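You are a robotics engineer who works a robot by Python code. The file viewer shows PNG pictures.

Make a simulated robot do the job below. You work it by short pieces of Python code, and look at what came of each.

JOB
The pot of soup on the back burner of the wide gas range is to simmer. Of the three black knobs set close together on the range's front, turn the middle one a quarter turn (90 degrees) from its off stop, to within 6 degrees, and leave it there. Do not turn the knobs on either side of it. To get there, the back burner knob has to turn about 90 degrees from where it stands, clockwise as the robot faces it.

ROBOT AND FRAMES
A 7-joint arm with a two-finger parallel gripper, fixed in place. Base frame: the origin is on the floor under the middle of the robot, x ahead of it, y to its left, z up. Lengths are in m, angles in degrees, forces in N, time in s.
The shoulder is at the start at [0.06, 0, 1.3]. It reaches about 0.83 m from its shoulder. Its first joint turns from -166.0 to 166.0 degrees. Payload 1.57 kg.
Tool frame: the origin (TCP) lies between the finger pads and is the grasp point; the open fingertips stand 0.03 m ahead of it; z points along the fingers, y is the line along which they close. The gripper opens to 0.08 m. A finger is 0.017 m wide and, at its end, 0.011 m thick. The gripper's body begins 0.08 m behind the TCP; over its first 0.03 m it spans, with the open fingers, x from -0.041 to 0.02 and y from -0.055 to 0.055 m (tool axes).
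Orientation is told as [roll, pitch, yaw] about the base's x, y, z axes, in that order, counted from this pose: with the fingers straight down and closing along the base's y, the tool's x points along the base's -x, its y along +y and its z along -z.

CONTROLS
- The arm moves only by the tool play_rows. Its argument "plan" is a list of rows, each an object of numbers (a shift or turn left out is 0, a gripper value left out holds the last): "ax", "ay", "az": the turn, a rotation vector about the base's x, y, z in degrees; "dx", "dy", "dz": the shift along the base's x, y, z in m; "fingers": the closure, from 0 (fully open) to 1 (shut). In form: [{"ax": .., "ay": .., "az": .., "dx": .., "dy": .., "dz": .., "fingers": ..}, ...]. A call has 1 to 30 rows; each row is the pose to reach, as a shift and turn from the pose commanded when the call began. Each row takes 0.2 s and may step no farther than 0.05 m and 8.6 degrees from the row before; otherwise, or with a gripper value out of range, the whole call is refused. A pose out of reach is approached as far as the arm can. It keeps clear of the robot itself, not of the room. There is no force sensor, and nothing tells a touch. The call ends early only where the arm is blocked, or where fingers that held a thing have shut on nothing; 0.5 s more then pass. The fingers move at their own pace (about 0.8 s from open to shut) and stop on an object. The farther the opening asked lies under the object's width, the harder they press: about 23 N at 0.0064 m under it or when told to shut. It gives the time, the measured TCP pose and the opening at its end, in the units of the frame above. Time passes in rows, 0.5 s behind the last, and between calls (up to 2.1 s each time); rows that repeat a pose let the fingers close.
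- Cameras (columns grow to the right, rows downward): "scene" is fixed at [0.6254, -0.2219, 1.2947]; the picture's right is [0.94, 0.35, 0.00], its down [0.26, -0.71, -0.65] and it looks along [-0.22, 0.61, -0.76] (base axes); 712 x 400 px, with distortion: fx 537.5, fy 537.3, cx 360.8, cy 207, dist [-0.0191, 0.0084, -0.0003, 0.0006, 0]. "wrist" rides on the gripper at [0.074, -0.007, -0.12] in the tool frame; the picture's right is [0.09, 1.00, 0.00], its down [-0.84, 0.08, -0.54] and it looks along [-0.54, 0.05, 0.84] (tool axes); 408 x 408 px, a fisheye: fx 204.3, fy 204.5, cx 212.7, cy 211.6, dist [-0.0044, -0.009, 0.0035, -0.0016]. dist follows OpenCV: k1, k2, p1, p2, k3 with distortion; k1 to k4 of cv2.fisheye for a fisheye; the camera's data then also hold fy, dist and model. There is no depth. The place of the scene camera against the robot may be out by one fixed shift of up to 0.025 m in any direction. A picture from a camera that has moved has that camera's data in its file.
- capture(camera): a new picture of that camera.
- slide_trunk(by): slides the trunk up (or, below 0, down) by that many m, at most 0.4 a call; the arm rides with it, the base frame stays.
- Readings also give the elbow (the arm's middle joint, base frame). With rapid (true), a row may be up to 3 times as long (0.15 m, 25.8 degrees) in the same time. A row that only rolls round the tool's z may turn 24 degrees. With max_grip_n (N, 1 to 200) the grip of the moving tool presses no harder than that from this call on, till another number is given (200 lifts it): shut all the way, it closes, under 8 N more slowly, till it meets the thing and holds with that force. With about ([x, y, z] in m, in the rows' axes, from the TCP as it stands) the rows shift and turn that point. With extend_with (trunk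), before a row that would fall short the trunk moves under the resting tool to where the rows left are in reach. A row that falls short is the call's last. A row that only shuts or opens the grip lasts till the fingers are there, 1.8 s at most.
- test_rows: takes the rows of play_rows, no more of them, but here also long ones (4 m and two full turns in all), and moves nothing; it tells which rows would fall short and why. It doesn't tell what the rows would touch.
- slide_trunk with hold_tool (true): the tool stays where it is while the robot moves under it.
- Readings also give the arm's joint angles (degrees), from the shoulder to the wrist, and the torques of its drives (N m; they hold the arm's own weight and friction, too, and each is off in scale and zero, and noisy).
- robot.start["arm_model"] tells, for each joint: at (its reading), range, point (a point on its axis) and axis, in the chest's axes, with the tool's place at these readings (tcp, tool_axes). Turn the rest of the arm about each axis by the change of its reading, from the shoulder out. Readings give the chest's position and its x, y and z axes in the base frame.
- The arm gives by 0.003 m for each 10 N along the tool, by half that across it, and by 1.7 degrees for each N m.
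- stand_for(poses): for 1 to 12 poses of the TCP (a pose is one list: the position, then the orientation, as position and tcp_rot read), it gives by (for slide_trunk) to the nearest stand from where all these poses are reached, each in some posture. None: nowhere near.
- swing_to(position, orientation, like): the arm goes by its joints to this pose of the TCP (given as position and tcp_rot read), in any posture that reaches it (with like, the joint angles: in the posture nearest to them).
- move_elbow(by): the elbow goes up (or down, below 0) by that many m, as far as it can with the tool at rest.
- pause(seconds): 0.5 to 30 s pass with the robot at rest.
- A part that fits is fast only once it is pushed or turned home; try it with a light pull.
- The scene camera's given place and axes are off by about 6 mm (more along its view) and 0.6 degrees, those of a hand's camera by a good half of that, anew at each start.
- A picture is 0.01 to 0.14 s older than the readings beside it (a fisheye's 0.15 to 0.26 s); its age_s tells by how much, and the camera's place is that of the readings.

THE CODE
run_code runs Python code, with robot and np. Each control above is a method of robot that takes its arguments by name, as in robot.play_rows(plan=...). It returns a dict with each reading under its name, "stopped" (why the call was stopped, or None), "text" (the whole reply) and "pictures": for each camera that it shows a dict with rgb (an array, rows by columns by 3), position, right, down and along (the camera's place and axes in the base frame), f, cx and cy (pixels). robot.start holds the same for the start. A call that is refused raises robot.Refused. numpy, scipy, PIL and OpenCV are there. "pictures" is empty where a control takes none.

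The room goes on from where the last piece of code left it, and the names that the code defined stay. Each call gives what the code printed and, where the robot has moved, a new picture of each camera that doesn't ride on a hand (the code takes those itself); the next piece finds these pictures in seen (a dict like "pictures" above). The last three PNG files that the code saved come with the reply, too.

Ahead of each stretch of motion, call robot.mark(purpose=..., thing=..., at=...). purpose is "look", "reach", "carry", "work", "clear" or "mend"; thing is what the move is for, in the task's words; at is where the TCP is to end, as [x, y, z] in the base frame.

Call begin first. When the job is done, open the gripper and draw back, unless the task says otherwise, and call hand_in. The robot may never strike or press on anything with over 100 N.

Request:
begin()

```text
The code runs in /workdir/runs/start0.
t: 0.0
position: [0.3726, 0.2282, 0.8861]
tcp_rot: [0.0, 0.0, -0.1]
grip_width: 0.0798
joint angles: [-32.3, 13.8, -4.4, 100.3, 1.2, -114.0, 37.1]
joint torques: [0.43, 8.29, -0.03, 4.3, -0.04, -0.13, -0.01]
elbow: [0.1416, 0.0584, 1.0153]
trunk travel left (down, up): [-0.675, 0.315]
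chest position: [0.001, 0.0001, 1.3]
chest axes: [[1.0, -0.0002, 0.0], [0.0002, 1.0, 0.0], [0.0, 0.0, 1.0]]
at 0 s; pictures: scene
```

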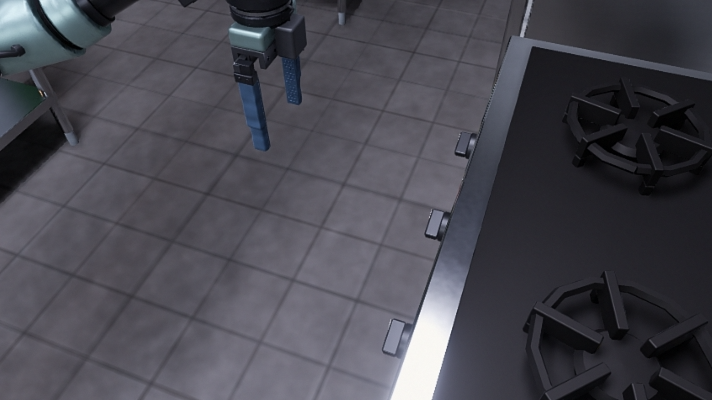

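```python
from PIL import Image
import cv2, json
print({k:v for k,v in robot.start.items() if k not in('pictures',)})
s=robot.capture(camera='scene'); w=robot.capture(camera='wrist')
for n,r in (('scene',s),('wrist',w)):
    p=r['pictures'][n]
    print({k:v for k,v in p.items() if k!='rgb'})
    im=Image.fromarray(p['rgb']); im.resize((im.width*2,im.height*2),Image.LANCZOS).save(n+'0.png')
S0=s['pictures']['scene']; W0=w['pictures']['wrist']
```

```text
{'stopped': None, 'text': 't: 0.0\nposition: [0.3726, 0.2282, 0.8861]\ntcp_rot: [0.0, 0.0, -0.1]\ngrip_width: 0.0798\njoint angles: [-32.3, 13.8, -4.4, 100.3, 1.2, -114.0, 37.1]\njoint torques: [0.43, 8.29, -0.03, 4.3, -0.04, -0.13, -0.01]\nelbow: [0.1416, 0.0584, 1.0153]\ntrunk travel left (down, up): [-0.675, 0.315]\nchest position: [0.001, 0.0001, 1.3]\nchest axes: [[1.0, -0.0002, 0.0], [0.0002, 1.0, 0.0], [0.0, 0.0, 1.0]]', 't': 0.0, 'position': [0.3726, 0.2282, 0.8861], 'tcp_rot': [0.0, 0.0, -0.1], 'grip_width': 0.0798, 'joint angles': [-32.3, 13.8, -4.4, 100.3, 1.2, -114.0, 37.1], 'joint torques': [0.43, 8.29, -0.03, 4.3, -0.04, -0.13, -0.01], 'elbow': [0.1416, 0.0584, 1.0153], 'trunk travel left (down, up)': [-0.675, 0.315], 'chest position': [0.001, 0.0001, 1.3], 'chest axes': [[1.0, -0.0002, 0.0], [0.0002, 1.0, 0.0], [0.0, 0.0, 1.0]], 'arm_model': {'at': [-32.3, 13.82, -4.45, 100.26, 1.16, -114.03, 37.11], 'range': [[-164.0, 164.0], [-66.0, 124.0], [-147.0, 147.0], [2.0, 147.0], [-164.0, 164.0], [-115.0, 115.0], [-172.0, 172.0]], 'point': [[0.06, 0.0, 0.09], [0.06, 0.0, 0.0], [0.0782, 0.0115, -0.0874], [0.144, 0.0559, -0.2841], [0.2242, 0.1157, -0.2726], [0.3728, 0.2281, -0.1896], [0.3728, 0.2281, -0.2596]], 'axis': [[0.0, 0.0, -1.0], [0.5344, -0.8452, 0.0], [0.2019, 0.1276, -0.9711], [0.5964, -0.8025, 0.0185],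 [0.7285, 0.5509, 0.4072], [0.6031, -0.7977, 0.0], [0.0, 0.0, -1.0]], 'slides': [False, False, False, False, False, False, False], 'tcp': [0.3728, 0.2281, -0.4146], 'tool_axes': [[-1.0, 0.0003, 0.0], [0.0003, 1.0, 0.0], [0.0, 0.0, -1.0]]}}
{'position': array([ 0.6254, -0.2219,  1.2947]), 'right': array([0.9383, 0.3458, 0.    ]), 'down': array([ 0.2627, -0.7127, -0.6504]), 'along': array([-0.2249,  0.6103, -0.7596]), 'f': 537.5, 'cx': 360.8, 'cy': 207.0, 'fy': 537.3, 'dist': array([-0.0191,  0.0084, -0.0003,  0.0006,  0.    ]), 'model': 'radial', 'age_s': 0.086}
{'position': array([0.2994, 0.2221, 1.0055]), 'right': array([-0.0917,  0.9958,  0.0018]), 'down': array([0.8365, 0.076 , 0.5426]), 'along': array([ 0.5402,  0.0512, -0.84  ]), 'f': 204.3, 'cx': 212.7, 'cy': 211.6, 'fy': 204.5, 'dist': array([-0.0044, -0.009 ,  0.0035, -0.0016]), 'model': 'fisheye', 'age_s': 0.215}
at 0 s; pictures: scene0.png, wrist0.png
```

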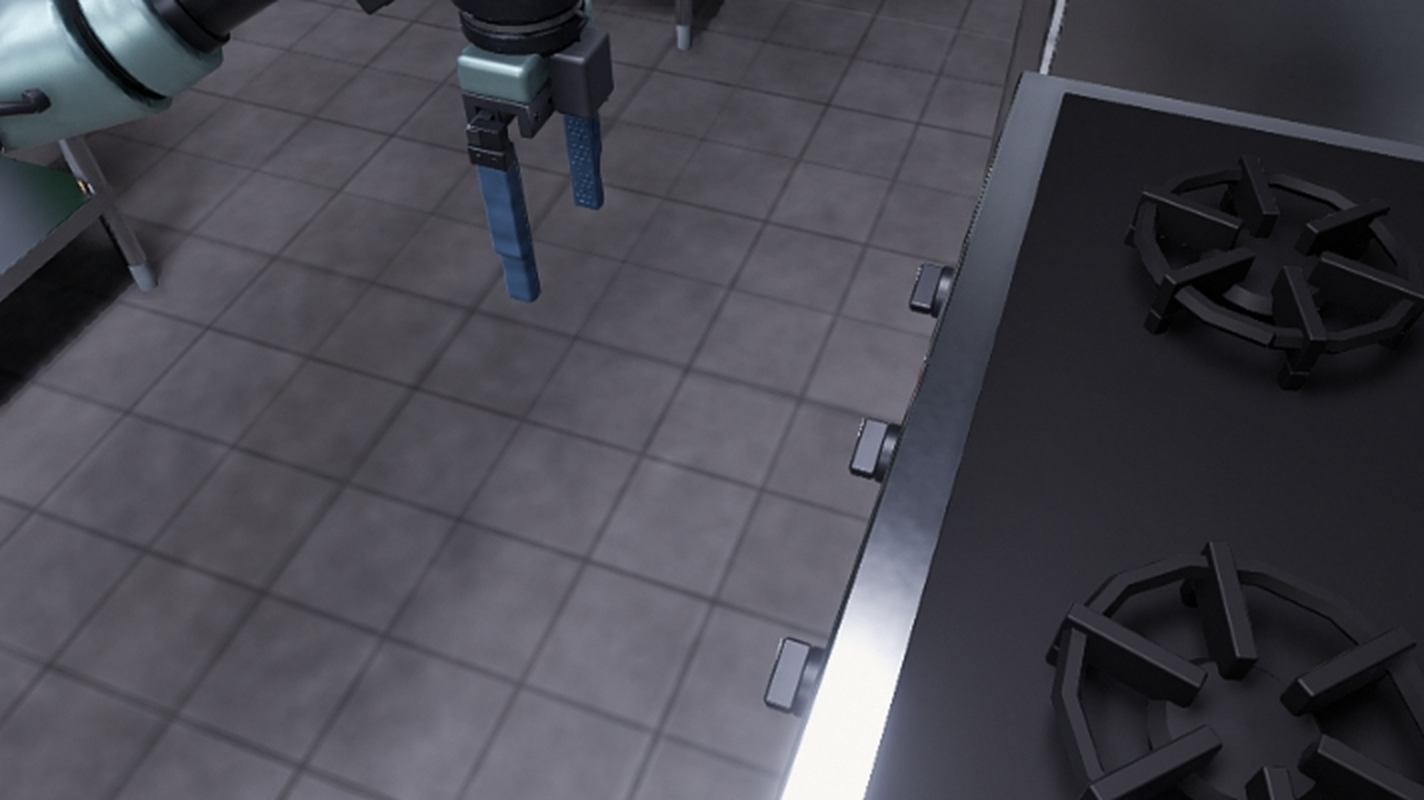

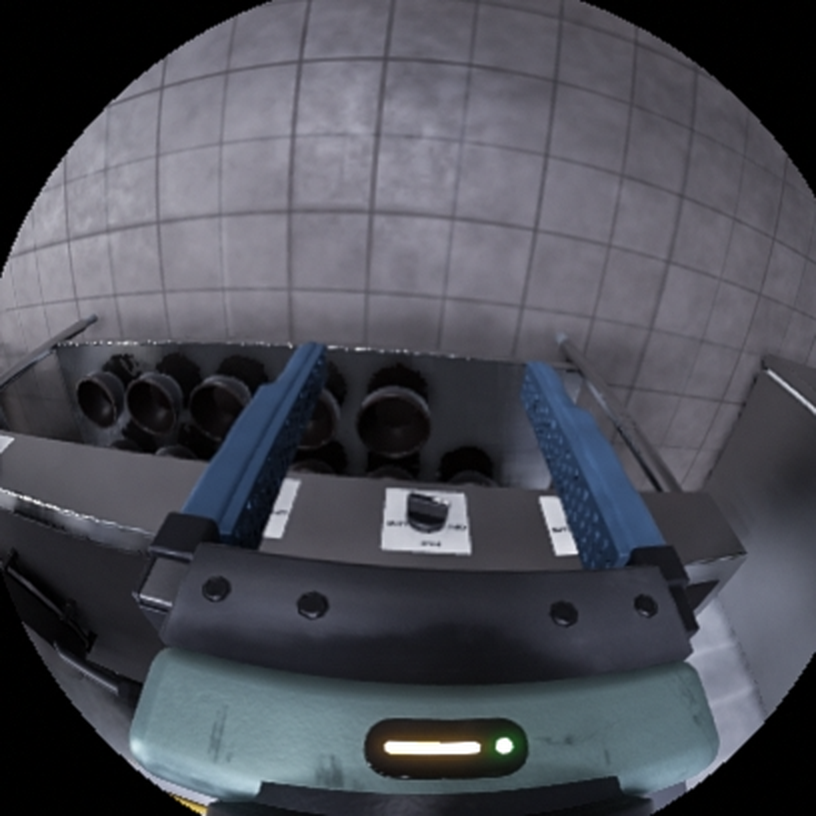

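```python
def crop(p,box,sc,name,rot=False):
    im=Image.fromarray(p['rgb']).crop(box)
    im=im.resize((im.width*sc,im.height*sc),Image.BICUBIC)
    if rot: im=im.rotate(180)
    im.save(name)
def ray(p,u,v):
    K=np.array([[p['f'],0,p['cx']],[0,p['fy'],p['cy']],[0,0,1.]])
    pt=np.array([[[u,v]]],float)
    if p['model']=='fisheye':
        x=(u-p['cx'])/p['f']; y=(v-p['cy'])/p['fy']; td=np.hypot(x,y); th=td; k=p['dist']
        for i in range(30): th=td/(1+k[0]*th**2+k[1]*th**4+k[2]*th**6+k[3]*th**8)
        c=np.array([np.sin(th)*x/td,np.sin(th)*y/td,np.cos(th)])
    else:
        q=cv2.undistortPoints(pt,K,np.array(p['dist']))[0,0]; c=np.array([q[0],q[1],1.])
    d=c[0]*p['right']+c[1]*p['down']+c[2]*p['along']
    return np.array(p['position']),d/np.linalg.norm(d)
def proj(p,X):
    d=np.array(X)-p['position']; c=np.array([d@p['right'],d@p['down'],d@p['along']])
    if p['model']=='fisheye':
        r=np.hypot(c[0],c[1]); th=np.arctan2(r,c[2]);k=p['dist']
        td=th*(1+k[0]*th**2+k[1]*th**4+k[2]*th**6+k[3]*th**8)
        return np.array([p['cx']+p['f']*td*c[0]/r,p['cy']+p['fy']*td*c[1]/r])
    K=np.array([[p['f'],0,p['cx']],[0,p['fy'],p['cy']],[0,0,1.]])
    return cv2.projectPoints(c[None],np.zeros(3),np.zeros(3),K,np.array(p['dist']))[0][0,0]
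def tri(rs):
    A=np.zeros((3,3));b=np.zeros(3)
    for o,d in rs:
        M=np.eye(3)-np.outer(d,d);A+=M;b+=M@o
    X=np.linalg.solve(A,b)
    return X,[np.linalg.norm(np.cross(X-o,d)) for o,d in rs]
crop(S0,(400,190,480,260),12,'a.png')
crop(W0,(180,230,250,290),14,'b.png')
print(tri([ray(S0,436,224),ray(W0,214,254)]))
```

```text
(array([0.56594822, 0.2456767 , 0.72935656]), [np.float64(0.00579778219863901), np.float64(0.005797782198639004)])
at 0 s; pictures: a.png, b.png
```

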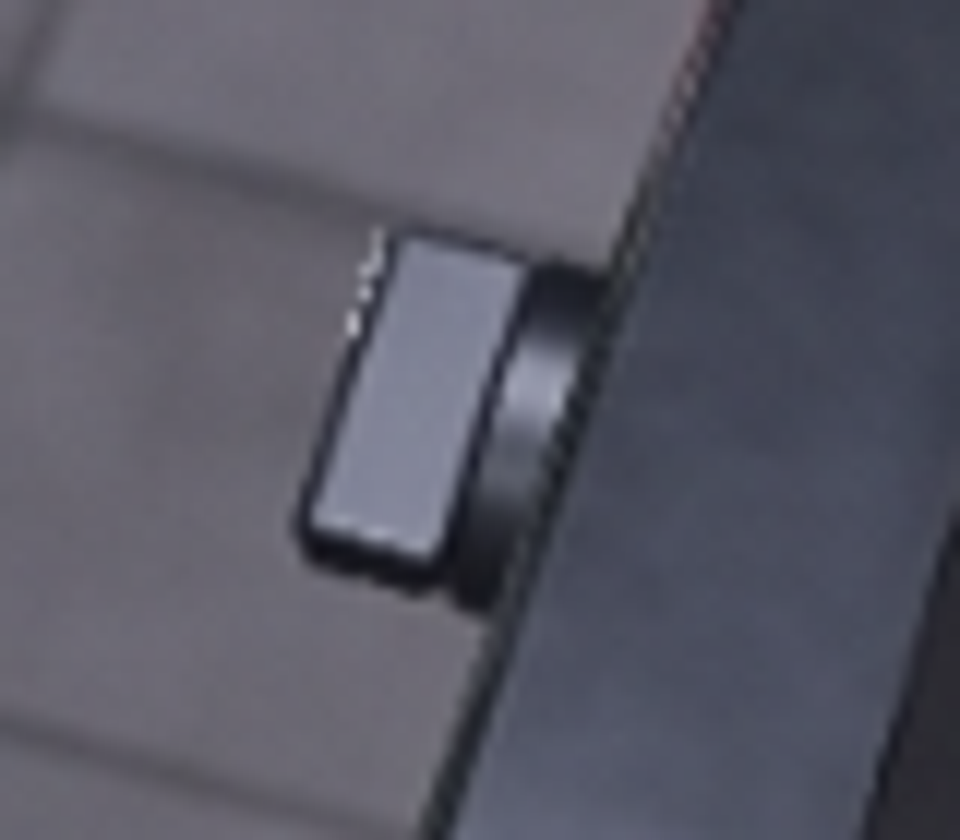

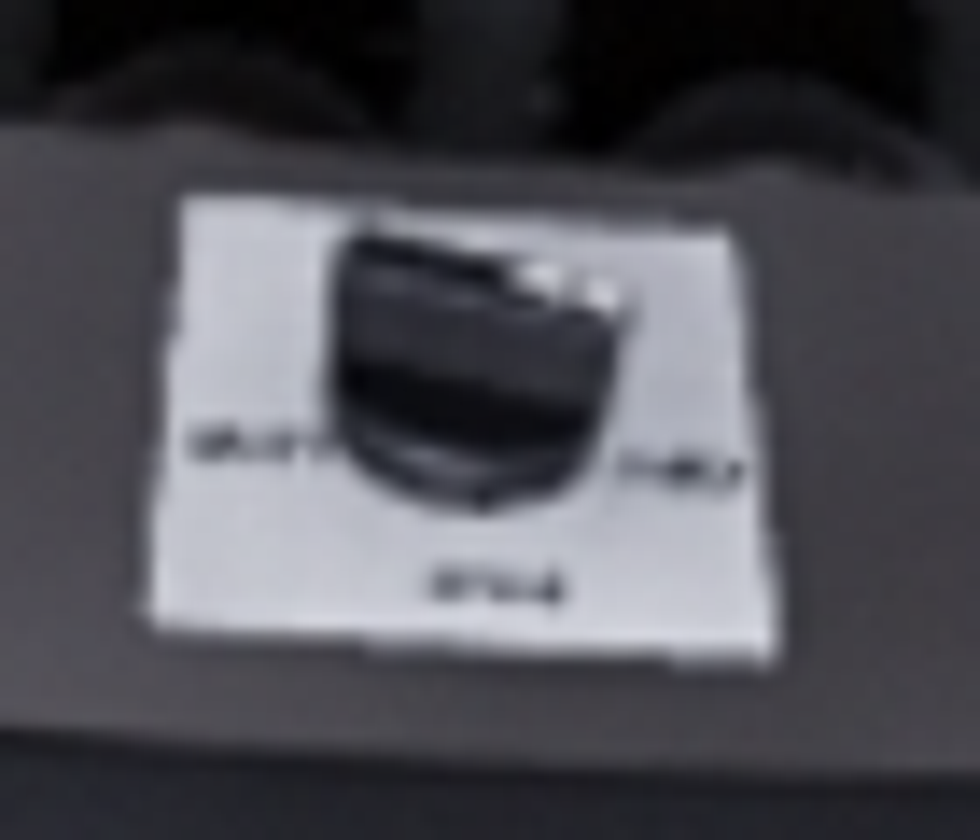

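```python
def onplane(r,n,c):
    o,d=r; n=np.array(n,float); return o+d*(c-n@o)/(n@d)
for z in (0.78,0.80,0.82):
    a=onplane(ray(S0,532,47),[0,0,1],z); b=onplane(ray(S0,432,399),[0,0,1],z); c=onplane(ray(S0,711,80),[0,0,1],z)
    a2=onplane(ray(S0,511,36),[0,0,1],z); b2=onplane(ray(S0,391,399),[0,0,1],z)
    print(a,b,np.degrees(np.arctan2(*(a-b)[:2])),np.degrees(np.arctan2((c-a)[1],(c-a)[0])),a2,b2,np.degrees(np.arctan2(*(a2-b2)[:2])))
def projN(p,X):
    d=X-p['position']; c=np.stack([d@p['right'],d@p['down'],d@p['along']],-1)
    if p['model']=='fisheye':
        r=np.hypot(c[...,0],c[...,1]); th=np.arctan2(r,c[...,2]);k=p['dist']
        td=th*(1+k[0]*th**2+k[1]*th**4+k[2]*th**6+k[3]*th**8)
        return np.stack([p['cx']+p['f']*td*c[...,0]/r,p['cy']+p['fy']*td*c[...,1]/r],-1)
    x=c[...,0]/c[...,2];y=c[...,1]/c[...,2];k1,k2,p1,p2,k3=p['dist'];r2=x*x+y*y
    g=1+k1*r2+k2*r2**2+k3*r2**3
    return np.stack([p['cx']+p['f']*(x*g+2*p1*x*y+p2*(r2+2*x*x)),p['cy']+p['fy']*(y*g+p1*(r2+2*y*y)+2*p2*x*y)],-1)
def rect(p,C,eu,ev,hw,hh,res):
    us=np.arange(-hw,hw,res);vs=np.arange(-hh,hh,res)
    X=np.array(C)+us[None,:,None]*np.array(eu)+vs[:,None,None]*np.array(ev)
    m=projN(p,X).astype(np.float32)
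    return cv2.remap(p['rgb'],m[...,0],m[...,1],cv2.INTER_CUBIC)
Image.fromarray(rect(W0,[0.59,0.0,0.6],[0,-1,0],[0,0,-1],0.9,0.4,0.00125)).save('a.png')
crop(S0,(370,110,490,370),4,'b.png')
```

```text
[0.62198976 0.62785714 0.78      ] [ 0.62217391 -0.01407947  0.78      ] -0.016435961182267773 1.3086832852139123 [0.58258963 0.64934026 0.78      ] [ 0.58495461 -0.02776353  0.78      ] -0.20012078862292498
[0.62212227 0.59483763 0.8       ] [ 0.62229926 -0.02215487  0.8       ] -0.016435961182265556 1.3086832852139527 [0.58425314 0.61548597 0.8       ] [ 0.58652622 -0.03530721  0.8       ] -0.20012078862291938
[0.62225479 0.56181812 0.82      ] [ 0.62242462 -0.03023028  0.82      ] -0.01643596118227389 1.308683285213947 [0.58591665 0.58163167 0.82      ] [ 0.58809783 -0.04285088  0.82      ] -0.20012078862292335
at 0 s; pictures: a.png, b.png
```

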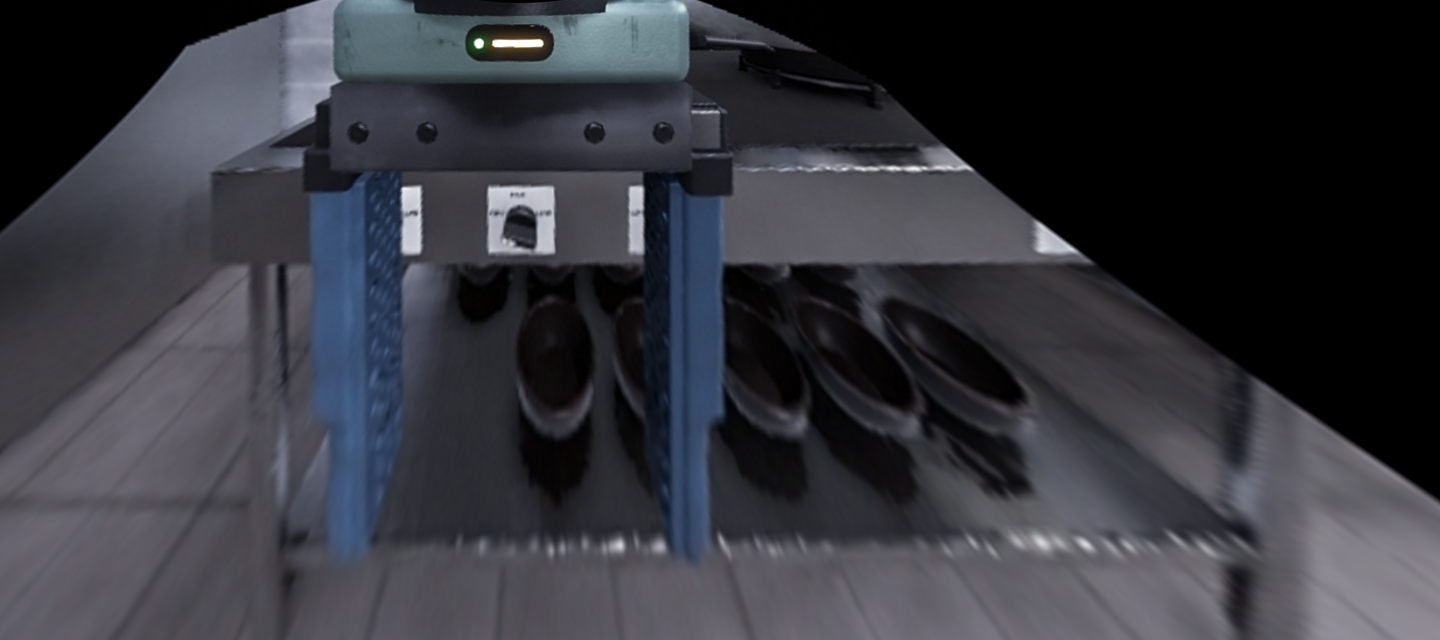

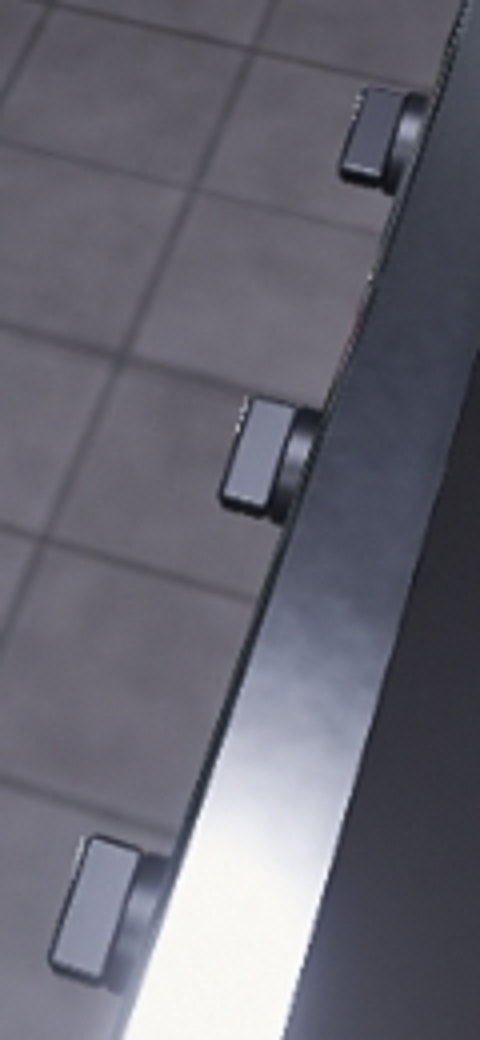

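```python
from scipy.spatial.transform import Rotation as Rot, Slerp
from scipy.optimize import least_squares
R0=np.diag([-1.,1,-1])
def Rtool(rpy): return Rot.from_euler('xyz',rpy,degrees=True).as_matrix()@R0
def rpy(R): return Rot.from_matrix(R@R0.T).as_euler('xyz',degrees=True)
def Rg(roll): return Rot.from_euler('x',roll,degrees=True).as_matrix()@Rot.from_euler('y',-90,degrees=True).as_matrix()@R0
am=robot.start['arm_model']
def fk(q,chest=np.array([0.001,0,1.3])):
    T=np.eye(4);pts=[]
    for i in range(7):
        a=np.array(am['axis'][i]);a=a/np.linalg.norm(a);p=np.array(am['point'][i])
        pts.append((T@np.r_[p,1])[:3]+chest)
        R=Rot.from_rotvec(a*np.radians(q[i]-am['at'][i])).as_matrix()
        M=np.eye(4);M[:3,:3]=R;M[:3,3]=p-R@p;T=T@M
    return (T@np.r_[am['tcp'],1])[:3]+chest,T[:3,:3]@np.array(am['tool_axes']).T,pts
lo,hi=np.array(am['range']).T
def ik(P,R,q0,chest):
    def f(q):
        p,r,_=fk(q,chest)
        return np.r_[(p-P)*1000,Rot.from_matrix(r@R.T).as_rotvec()*300,(q-q0)*0.02]
    s=least_squares(f,np.clip(q0,lo+.01,hi-.01),bounds=(lo,hi));return s.x,np.linalg.norm(s.fun[:6])
np.set_printoptions(precision=4,suppress=True,linewidth=150)
for r0 in (-75,105):
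    print(r0,robot.stand_for(poses=[[x,0.246,0.729]+list(rpy(Rg(r))) for x,r in ((0.46,r0),(0.545,r0),(0.545,r0+45),(0.545,r0+90),(0.46,r0+90))])['text'])
    for by in (-0.16,-0.22,-0.3):
        ch=np.array([0.001,0,1.3+by]);q=np.array(am['at']);P0,Ra,_=fk(q,ch)
        P1=np.array([0.47,0.246,0.729]);sl=Slerp([0,1],Rot.from_matrix([Ra,Rg(r0)]));em=0
        for t in np.linspace(0,1,15):
            q,e=ik(P0+(P1-P0)*t,sl(t).as_matrix(),q,ch);em=max(em,e)
        print(by,'pre',q.round(),round(em,2),fk(q,ch)[2][3])
        for r in (0,30,60,90):
            q,e=ik(np.array([0.545,0.246,0.729]),Rg(r0+r),q,ch);print('   ',r,q.round(),round(e,2),fk(q,ch)[2][3])
Image.fromarray(rect(W0,[0.555,0.246,0.735],[0,-1,0],[0,0,-1],0.06,0.07,0.00015)).save('a.png')
```

```text
-75 by: -0.3
-0.16 pre [ -33.   -1.  -20.   75. -102.  -55.   34.] 0.0 [0.0761 0.0221 0.8397]
    0 [ -30.   10.  -18.   62. -103.  -49.   39.] 0.0 [0.1272 0.0481 0.8498]
    30 [ -29.   10.  -19.   62. -103.  -49.   69.] 0.01 [0.1275 0.0478 0.8499]
    60 [ -28.   10.  -19.   62. -103.  -49.   99.] 0.01 [0.1279 0.0475 0.8499]
    90 [ -28.   10.  -20.   62. -103.  -49.  129.] 0.01 [0.1282 0.0472 0.8499]
-0.22 pre [-33.  -4. -19.  90. -94. -52.  20.] 0.0 [0.0615 0.0119 0.7788]
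    0 [-29.   6. -16.  79. -93. -45.  22.] 0.0 [0.1099 0.037  0.7848]
    30 [-29.   6. -16.  79. -93. -45.  52.] 0.01 [0.1099 0.037  0.7848]
    60 [-29.   6. -16.  79. -93. -45.  82.] 0.01 [0.11   0.037  0.7848]
    90 [-29.   6. -16.  79. -93. -45. 112.] 0.01 [0.11   0.0369 0.7848]
-0.3 pre [-31.  -5. -21. 106. -83. -52.   0.] 0.0 [0.0584 0.0111 0.6987]
    0 [-27.   5. -18.  95. -78. -46.   0.] 0.0 [0.1071 0.0339 0.704 ]
    30 [-27.   5. -17.  95. -78. -46.  30.] 0.01 [0.107  0.0341 0.704 ]
    60 [-28.   5. -17.  95. -78. -46.  60.] 0.01 [0.1068 0.0342 0.704 ]
    90 [-28.   5. -16.  95. -78. -46.  90.] 0.01 [0.1067 0.0343 0.704 ]
105 by: -0.3
-0.16 pre [ 41. -27. -62.  97. -90. -16. 172.] 77.68 [-0.0138  0.1016  0.8662]
    0 [ 69. -24. -83.  87. -90. -12. 172.] 72.01 [0.046  0.1202 0.8639]
    30 [ 93. -49. -60.  62. -57.  40. 134.] 0.02 [0.1    0.2157 0.933 ]
    60 [ 91. -47. -64.  62. -49.  37. 161.] 0.01 [0.0933 0.208  0.9241]
    90 [ 86. -35. -79.  62. -14.  31. 172.] 0.01 [0.0776 0.1695 0.8912]
-0.22 pre [ 37. -25. -65. 103. -90. -24. 172.] 50.2 [-0.0146  0.091   0.8027]
    0 [ 67. -23. -86.  92. -90. -18. 172.] 44.26 [0.0433 0.1174 0.8029]
    30 [ 84. -53. -62.  79. -60.  29. 140.] 0.02 [0.065  0.2337 0.8895]
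    60 [ 82. -49. -66.  79. -49.  25. 164.] 0.01 [0.0576 0.2215 0.8755]
    90 [ 77. -40. -74.  79. -16.  20. 172.] 0.01 [0.0476 0.1878 0.8445]
-0.3 pre [ 33. -21. -70. 109. -90. -33. 172.] 12.29 [-0.0049  0.0773  0.7161]
    0 [ 68. -21. -95.  97. -90. -25. 172.] 7.13 [0.0482 0.1136 0.7211]
    30 [ 77. -55. -69.  95. -67.  15. 149.] 0.03 [0.0328 0.2408 0.8208]
    60 [ 75. -51. -71.  95. -54.  11. 170.] 0.01 [0.0288 0.2278 0.8051]
    90 [ 73. -46. -75.  95. -21.   7. 172.] 0.01 [0.0262 0.2098 0.7863]
at 0 s; pictures: scene, a.png
```

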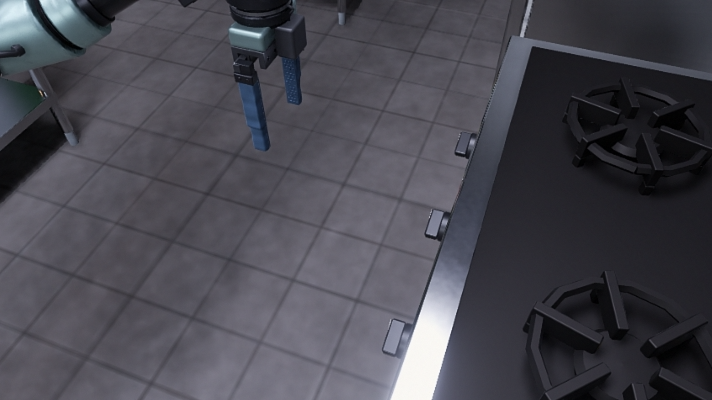

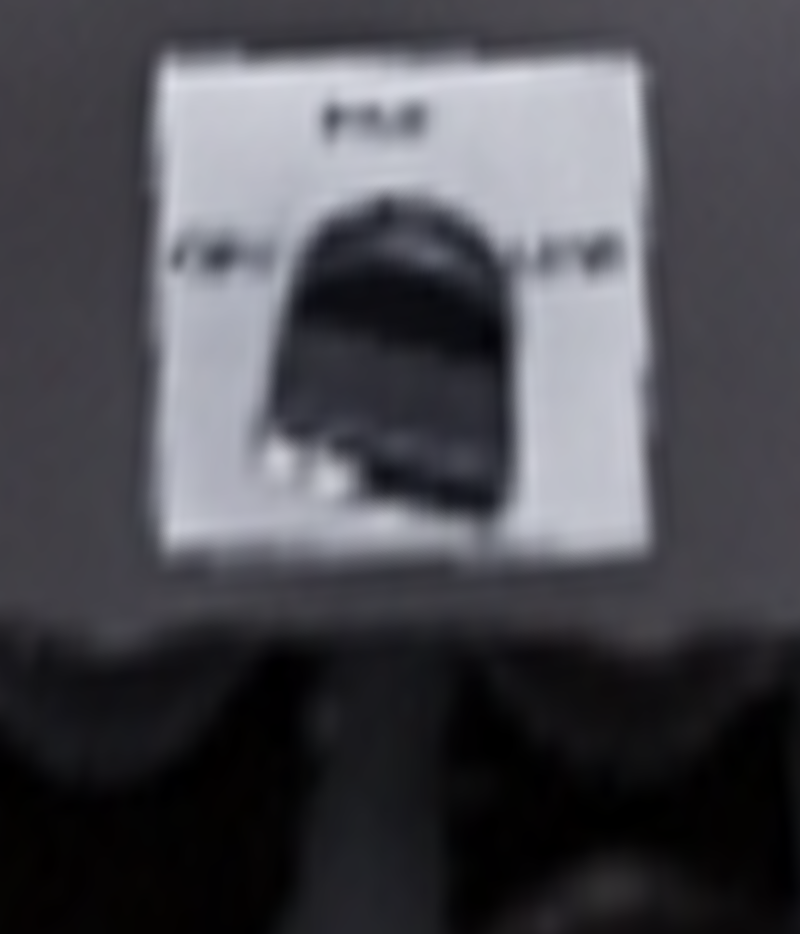

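```python
Pc=np.array(robot.start['position']);Rc=Rtool(robot.start['tcp_rot'])
def row(P,R,P0,Ra,f=None):
    rv=Rot.from_matrix(R@Ra.T).as_rotvec(degrees=True);d=np.array(P)-P0
    r=dict(dx=float(d[0]),dy=float(d[1]),dz=float(d[2]),ax=float(rv[0]),ay=float(rv[1]),az=float(rv[2]))
    if f is not None:r['fingers']=float(f)
    return r
for by in (-0.12,-0.16,-0.2,-0.25):
    z=0.729-by
    L=((0.47,-75),(0.545,-75),(0.545,-30),(0.545,15),(0.45,15))
    print(by,robot.stand_for(poses=[[x,0.246,z]+list(rpy(Rg(r))) for x,r in L])['text'])
    print(robot.test_rows(plan=[row([x,0.246,z],Rg(r),Pc,Rc) for x,r in L])['text'])
```

```text
-0.12 by: -0.2
every row is in reach
-0.16 by: -0.1
every row is in reach
-0.2 by: -0.1
every row is in reach
-0.25 by: 0.0
every row is in reach
at 0 s; pictures: scene
```

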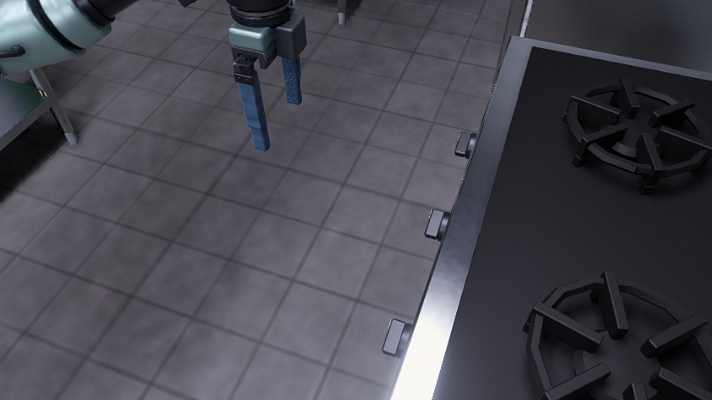

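```python
robot.mark(purpose='reach',thing='middle black knob (back burner knob)',at=[0.46,0.246,0.729])
r=robot.slide_trunk(by=-0.16);print(r['text'])
w=robot.capture(camera='wrist');W1=w['pictures']['wrist'];print(w['text'])
crop(W1,(0,0,408,408),2,'a.png',True)
```

```text
t: 2.5
position: [0.3731, 0.2283, 0.7258]
tcp_rot: [0.0, 0.0, -0.1]
grip_width: 0.0798
joint angles: [-31.9, 13.8, -4.9, 100.3, 1.3, -114.1, 37.2]
joint torques: [0.01, 8.33, 0.14, 3.92, -0.03, 0.03, 0.01]
elbow: [0.1451, 0.0565, 0.8554]
trunk travel left (down, up): [-0.515, 0.475]
chest position: [0.0004, 0.0004, 1.1396]
chest axes: [[1.0, 0.0, 0.0], [0.0, 1.0, 0.0], [0.0, 0.0, 1.0]]
taken
at 3 s; pictures: scene, a.png
```

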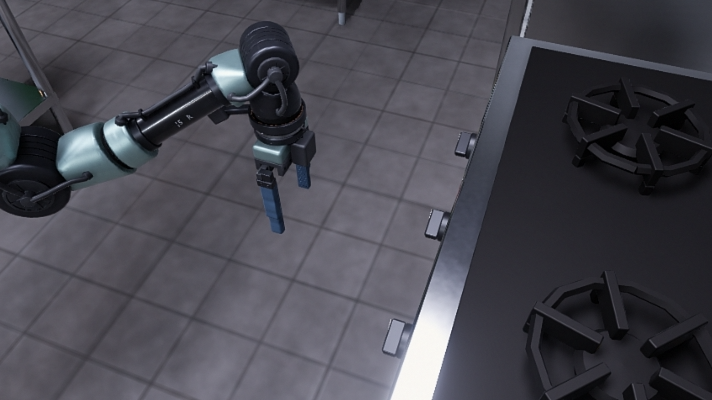

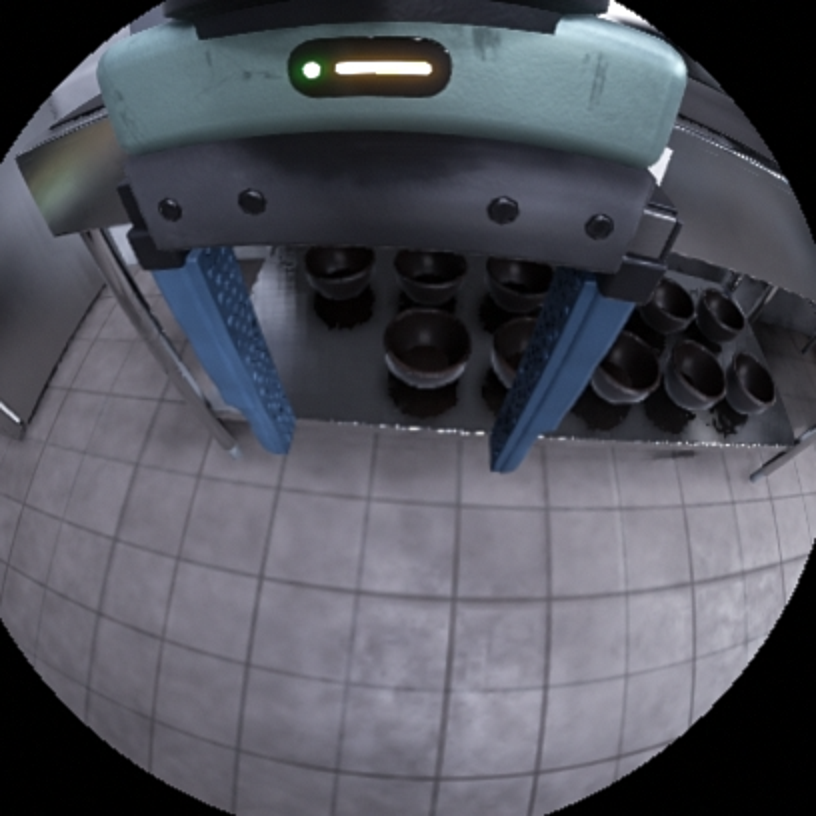

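```python
S1=seen['scene']
Pc=np.array(r['position']);Rc=Rtool(r['tcp_rot'])
P1=np.array([0.47,0.246,0.729]);R1=Rg(-75)
ang=np.degrees(Rot.from_matrix(R1@Rc.T).magnitude());print(ang)
def prof(n,ramp=2):
    v=np.array([min(1,(i+1)/(ramp+1),(n-i)/(ramp+1)) for i in range(n)]);return np.cumsum(v)/v.sum()
ts=prof(17);sl=Slerp([0,1],Rot.from_matrix([Rc,R1]))
plan=[row(Pc+(P1-Pc)*t,sl(min(t,1)).as_matrix(),Pc,Rc,0.35*t) for t in ts]
t_=robot.test_rows(plan=plan)['text'];print(t_)
if 'every row' in t_:
    r=robot.play_rows(plan=plan);print(r['text'])
    w=robot.capture(camera='wrist');W2=w['pictures']['wrist']
    crop(W2,(0,0,408,408),2,'a.png')
    Image.fromarray(rect(W2,[0.585,0.246,0.729],[0,-1,0],[0,0,-1],0.08,0.08,0.00016)).save('b.png')
```

```text
111.80405851634139
every row is in reach
t: 6.5
position: [0.47, 0.2457, 0.7273]
tcp_rot: [-90.0, -14.7, 90.2]
grip_width: 0.0509
joint angles: [-31.2, -0.7, -21.5, 74.6, -102.3, -54.3, 34.8]
joint torques: [0.13, 5.95, 0.03, 4.9, -0.69, -0.43, -0.04]
elbow: [0.0778, 0.0225, 0.8392]
joints allow a turn about the tool's z of: [130.0, -200.0]
trunk travel left (down, up): [-0.515, 0.475]
chest position: [0.0004, 0.0004, 1.1396]
chest axes: [[1.0, 0.0, 0.0], [0.0, 1.0, 0.0], [0.0, 0.0, 1.0]]
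at 7 s; pictures: scene, a.png, b.png
```

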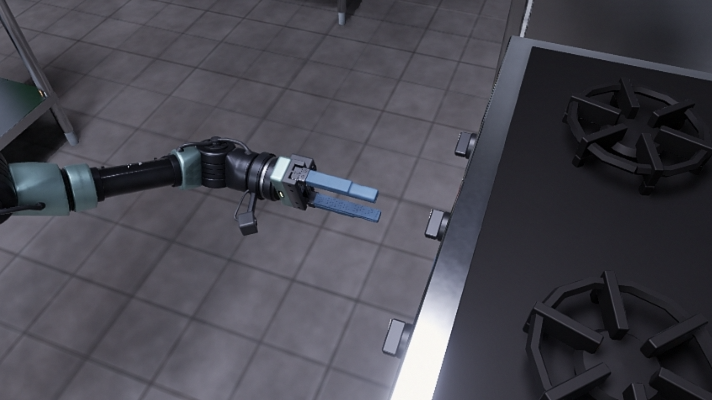

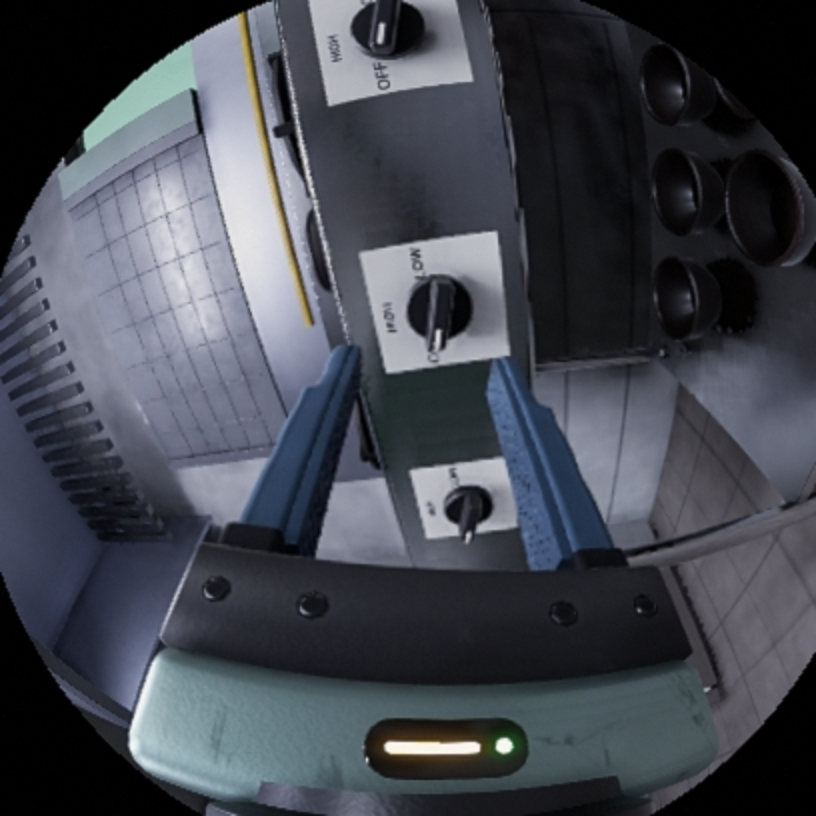

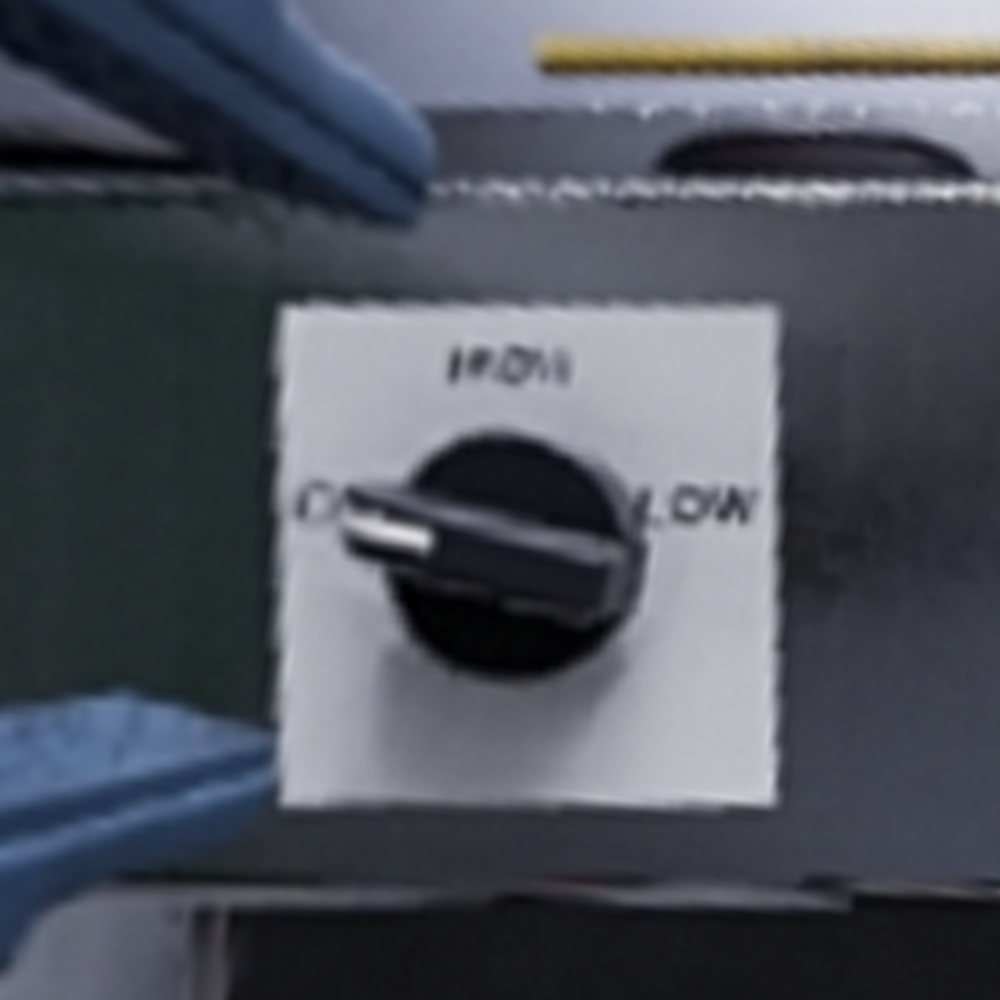

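```python
S2=seen['scene']
from scipy.ndimage import map_coordinates, gaussian_filter1d
def label_corners(p,C,res=0.0002,hw=0.07,half=0.04,search=0.010):
    im=rect(p,C,[0,-1,0],[0,0,-1],hw,hw,res).astype(float).mean(2);n=im.shape[0];c=hw/res
    lines={}
    for name,sgn,tr in (('top',-1,False),('bot',1,False),('left',-1,True),('right',1,True)):
        I=im.T if tr else im;pts=[]
        for k in range(int(c-0.030/res),int(c+0.030/res),3):
            a=int(c+sgn*half/res-search/res);b=int(c+sgn*half/res+search/res)
            g=-sgn*gaussian_filter1d(I[:,k],3,order=1)[a:b];pts.append((k,a+np.argmax(g)))
        pts=np.array(pts,float)
        s=least_squares(lambda m:m[0]*(pts[:,0]-c)+m[1]-pts[:,1],[0,np.median(pts[:,1])],loss='cauchy',f_scale=2).x
        lines[name]=s
    out=[]
    for h,v in (('top','left'),('top','right'),('bot','right'),('bot','left')):
        u=lines[v][1]
        for i in range(5):
            vv=lines[h][0]*(u-c)+lines[h][1];u=lines[v][0]*(vv-c)+lines[v][1]
        out.append(np.array(C)+np.array([0,-(u-c)*res,-(vv-c)*res]))
    return np.array(out),{k:round(np.degrees(np.arctan(v[0])),2) for k,v in lines.items()}
c0,l0=label_corners(W0,[0.585,0.247,0.729]);c2,l2=label_corners(W2,[0.585,0.2415,0.720])
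print(c0,l0);print(c2,l2)
def rayto(p,X): d=X-p['position'];return p['position'],d/np.linalg.norm(d)
Xs=[]
for a,b in zip(c0,c2):
    X,e=tri([rayto(W0,a),rayto(W2,b)]);Xs.append(X);print(X,e)
print(np.mean(Xs,0),W2['position'])
crop(W2,(190,120,250,190),14,'a.png')
crop(S2,(330,170,470,260),8,'b.png')
crop(W2,(165,0,225,55),14,'c.png')
```

```text
[[0.585  0.2888 0.7711]
 [0.585  0.2078 0.7716]
 [0.585  0.208  0.6876]
 [0.585  0.2897 0.6907]] {'top': np.float64(-0.31), 'bot': np.float64(2.23), 'left': np.float64(-0.61), 'right': np.float64(-0.09)}
[[0.585  0.2814 0.7603]
 [0.585  0.2016 0.7599]
 [0.585  0.2019 0.6799]
 [0.585  0.2814 0.6807]] {'top': np.float64(0.28), 'bot': np.float64(0.53), 'left': np.float64(0.02), 'right': np.float64(-0.2)}
[0.5971 0.2894 0.7623] [np.float64(0.0022437359408806123), np.float64(0.0022437359408805525)]
[0.5974 0.2052 0.7619] [np.float64(0.0020575493936241967), np.float64(0.0020575493936242396)]
[0.5942 0.2053 0.6781] [np.float64(0.0022752700619824), np.float64(0.002275270061982425)]
[0.5981 0.2902 0.6781] [np.float64(0.002594829668468876), np.float64(0.002594829668468828)]
[0.5967 0.2475 0.7201] [0.3487 0.1728 0.7156]
at 7 s; pictures: a.png, b.png, c.png
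```

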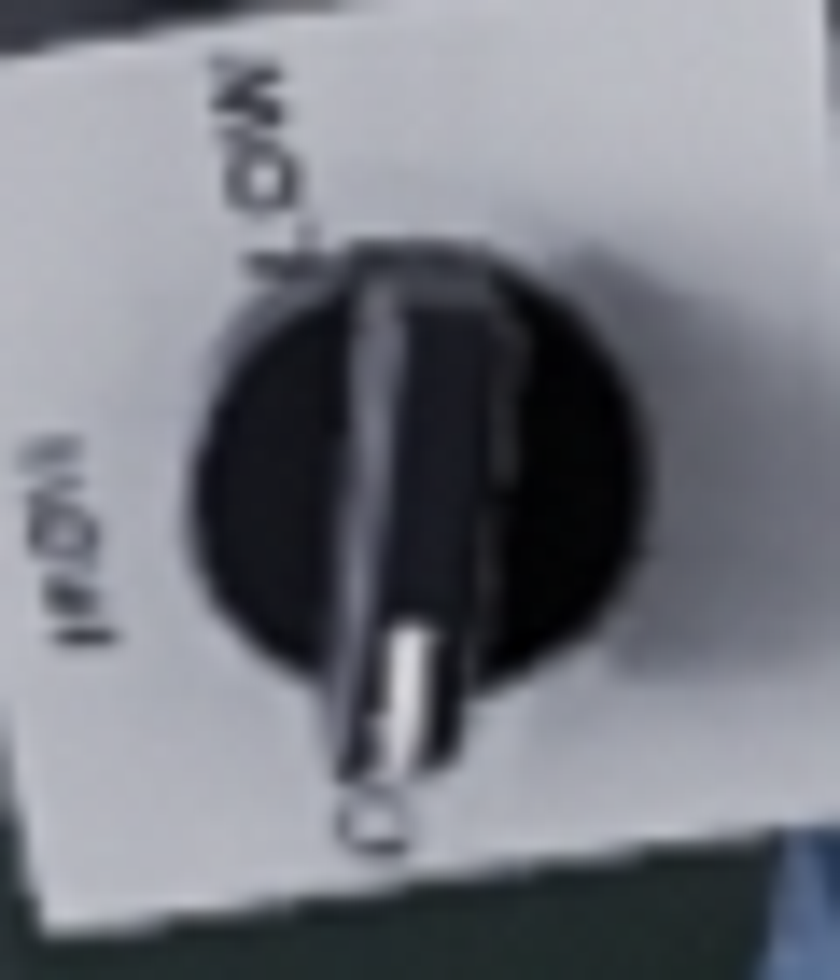

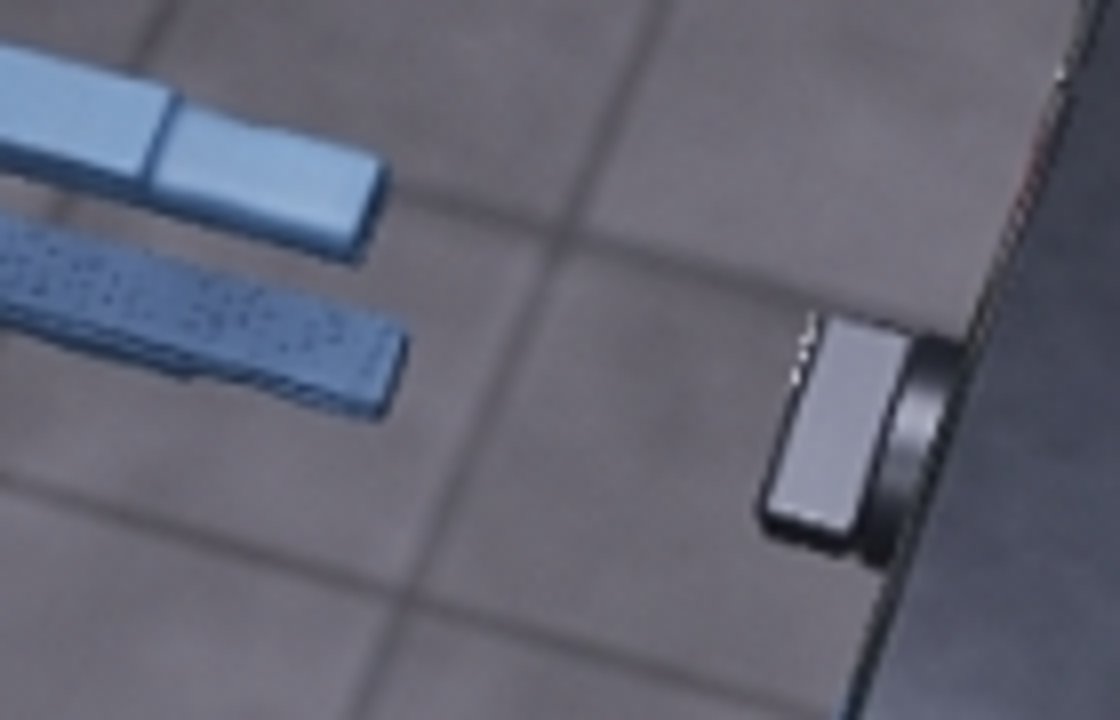

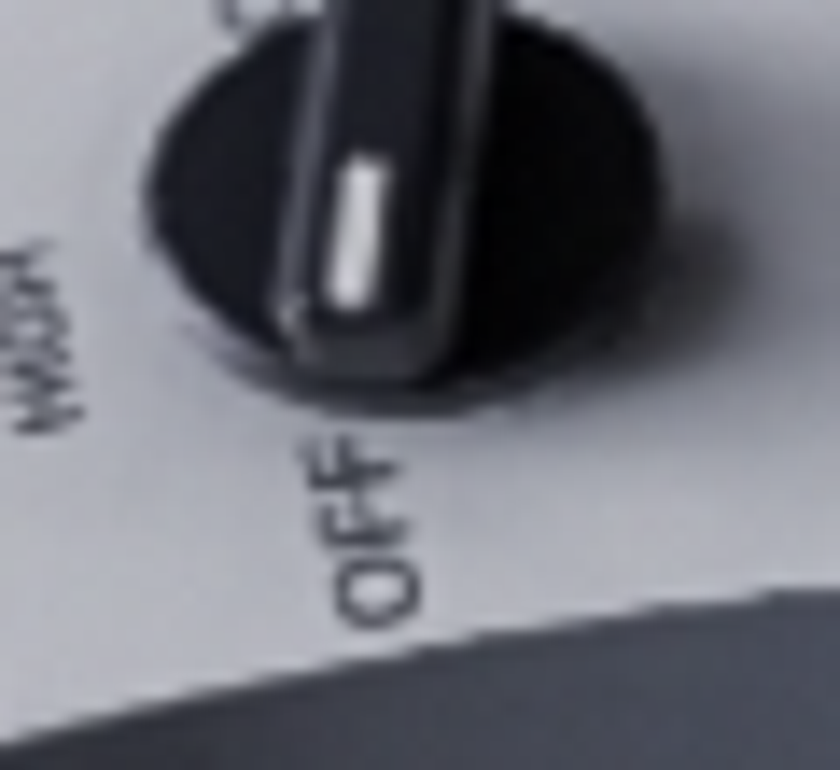

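```python
r2=r
def pose(r): return np.array(r['position']),Rtool(r['tcp_rot'])
def overlay(p,box,sc,segs,name,gamma=1):
    im=np.array(Image.fromarray(p['rgb']).crop(box).resize(((box[2]-box[0])*sc,(box[3]-box[1])*sc),Image.BICUBIC))
    im=(255*(im/255.)**gamma).astype(np.uint8)
    for s,col in segs:
        uv=(projN(p,np.array(s))+0.5-np.array(box[:2]))*sc-0.5
        cv2.polylines(im,[np.round(uv).astype(np.int32)],False,col,1,cv2.LINE_AA)
    Image.fromarray(im).save(name)
def fingersegs(r):
    P,R=pose(r);w=r['grip_width']/2;out=[]
    for s in(1,-1):
        q=[[.0085,s*w,.03],[-.0085,s*w,.03],[-.0085,s*(w+.011),.03],[.0085,s*(w+.011),.03],[.0085,s*w,.03]]
        out.append((P+np.array(q)@R.T,(255,255,0)))
        for a in q[:4]: out.append((P+np.array([a,[a[0],a[1],0.0]])@R.T,(255,0,0)))
    return out
overlay(W2,(140,160,290,230),8,fingersegs(r2),'a.png')
overlay(S2,(335,175,395,230),16,fingersegs(r2),'b.png')
overlay(W0,(125,160,305,230),7,fingersegs(robot.start),'c.png')
for p,rr in((W0,robot.start),(W2,r2)):
    P,R=pose(rr);print(R.T@(p['position']-P),R.T@p['along'],R.T@p['right'])
```

```text
[ 0.0732 -0.0062 -0.1194] [-0.5401  0.0521  0.84  ] [ 0.0934  0.9956 -0.0018]
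[ 0.0731 -0.0071 -0.1216] [-0.5381  0.0472  0.8415] [0.0902 0.9959 0.0018]
at 7 s; pictures: a.png, b.png, c.png
```

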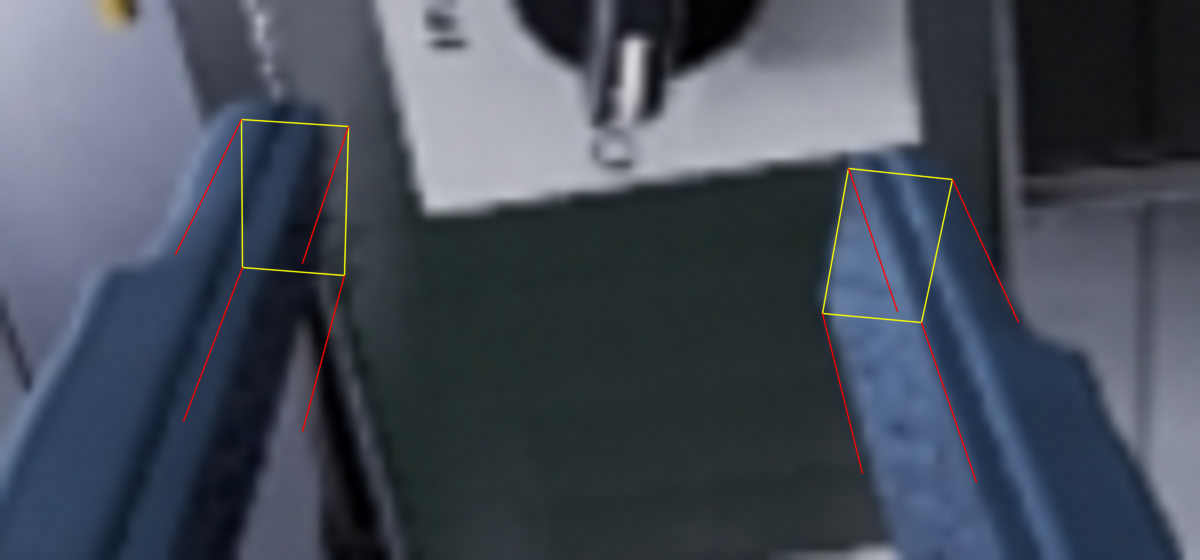

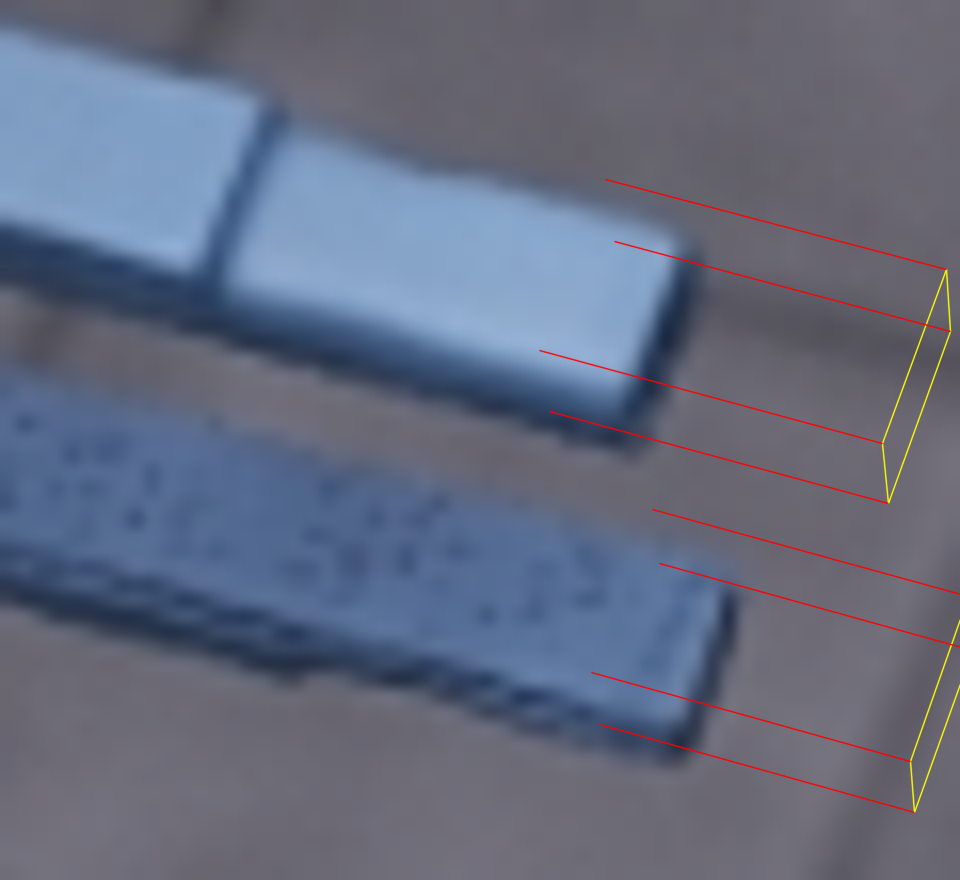

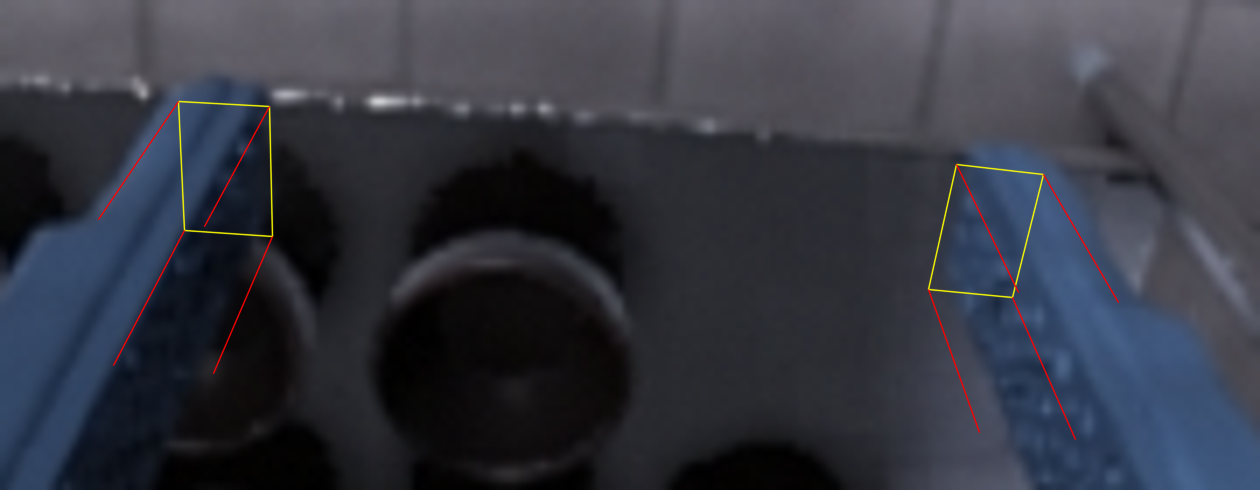

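```python
for p,n in ((W0,'a'),(W1,'b'),(S0,'c')):
    Image.fromarray(rect(p,[0.1,0.5,0],[1,0,0],[0,-1,0],0.9,1.1,0.002)).save(n+'.png')
```

```text
at 7 s; pictures: a.png, b.png, c.png
```

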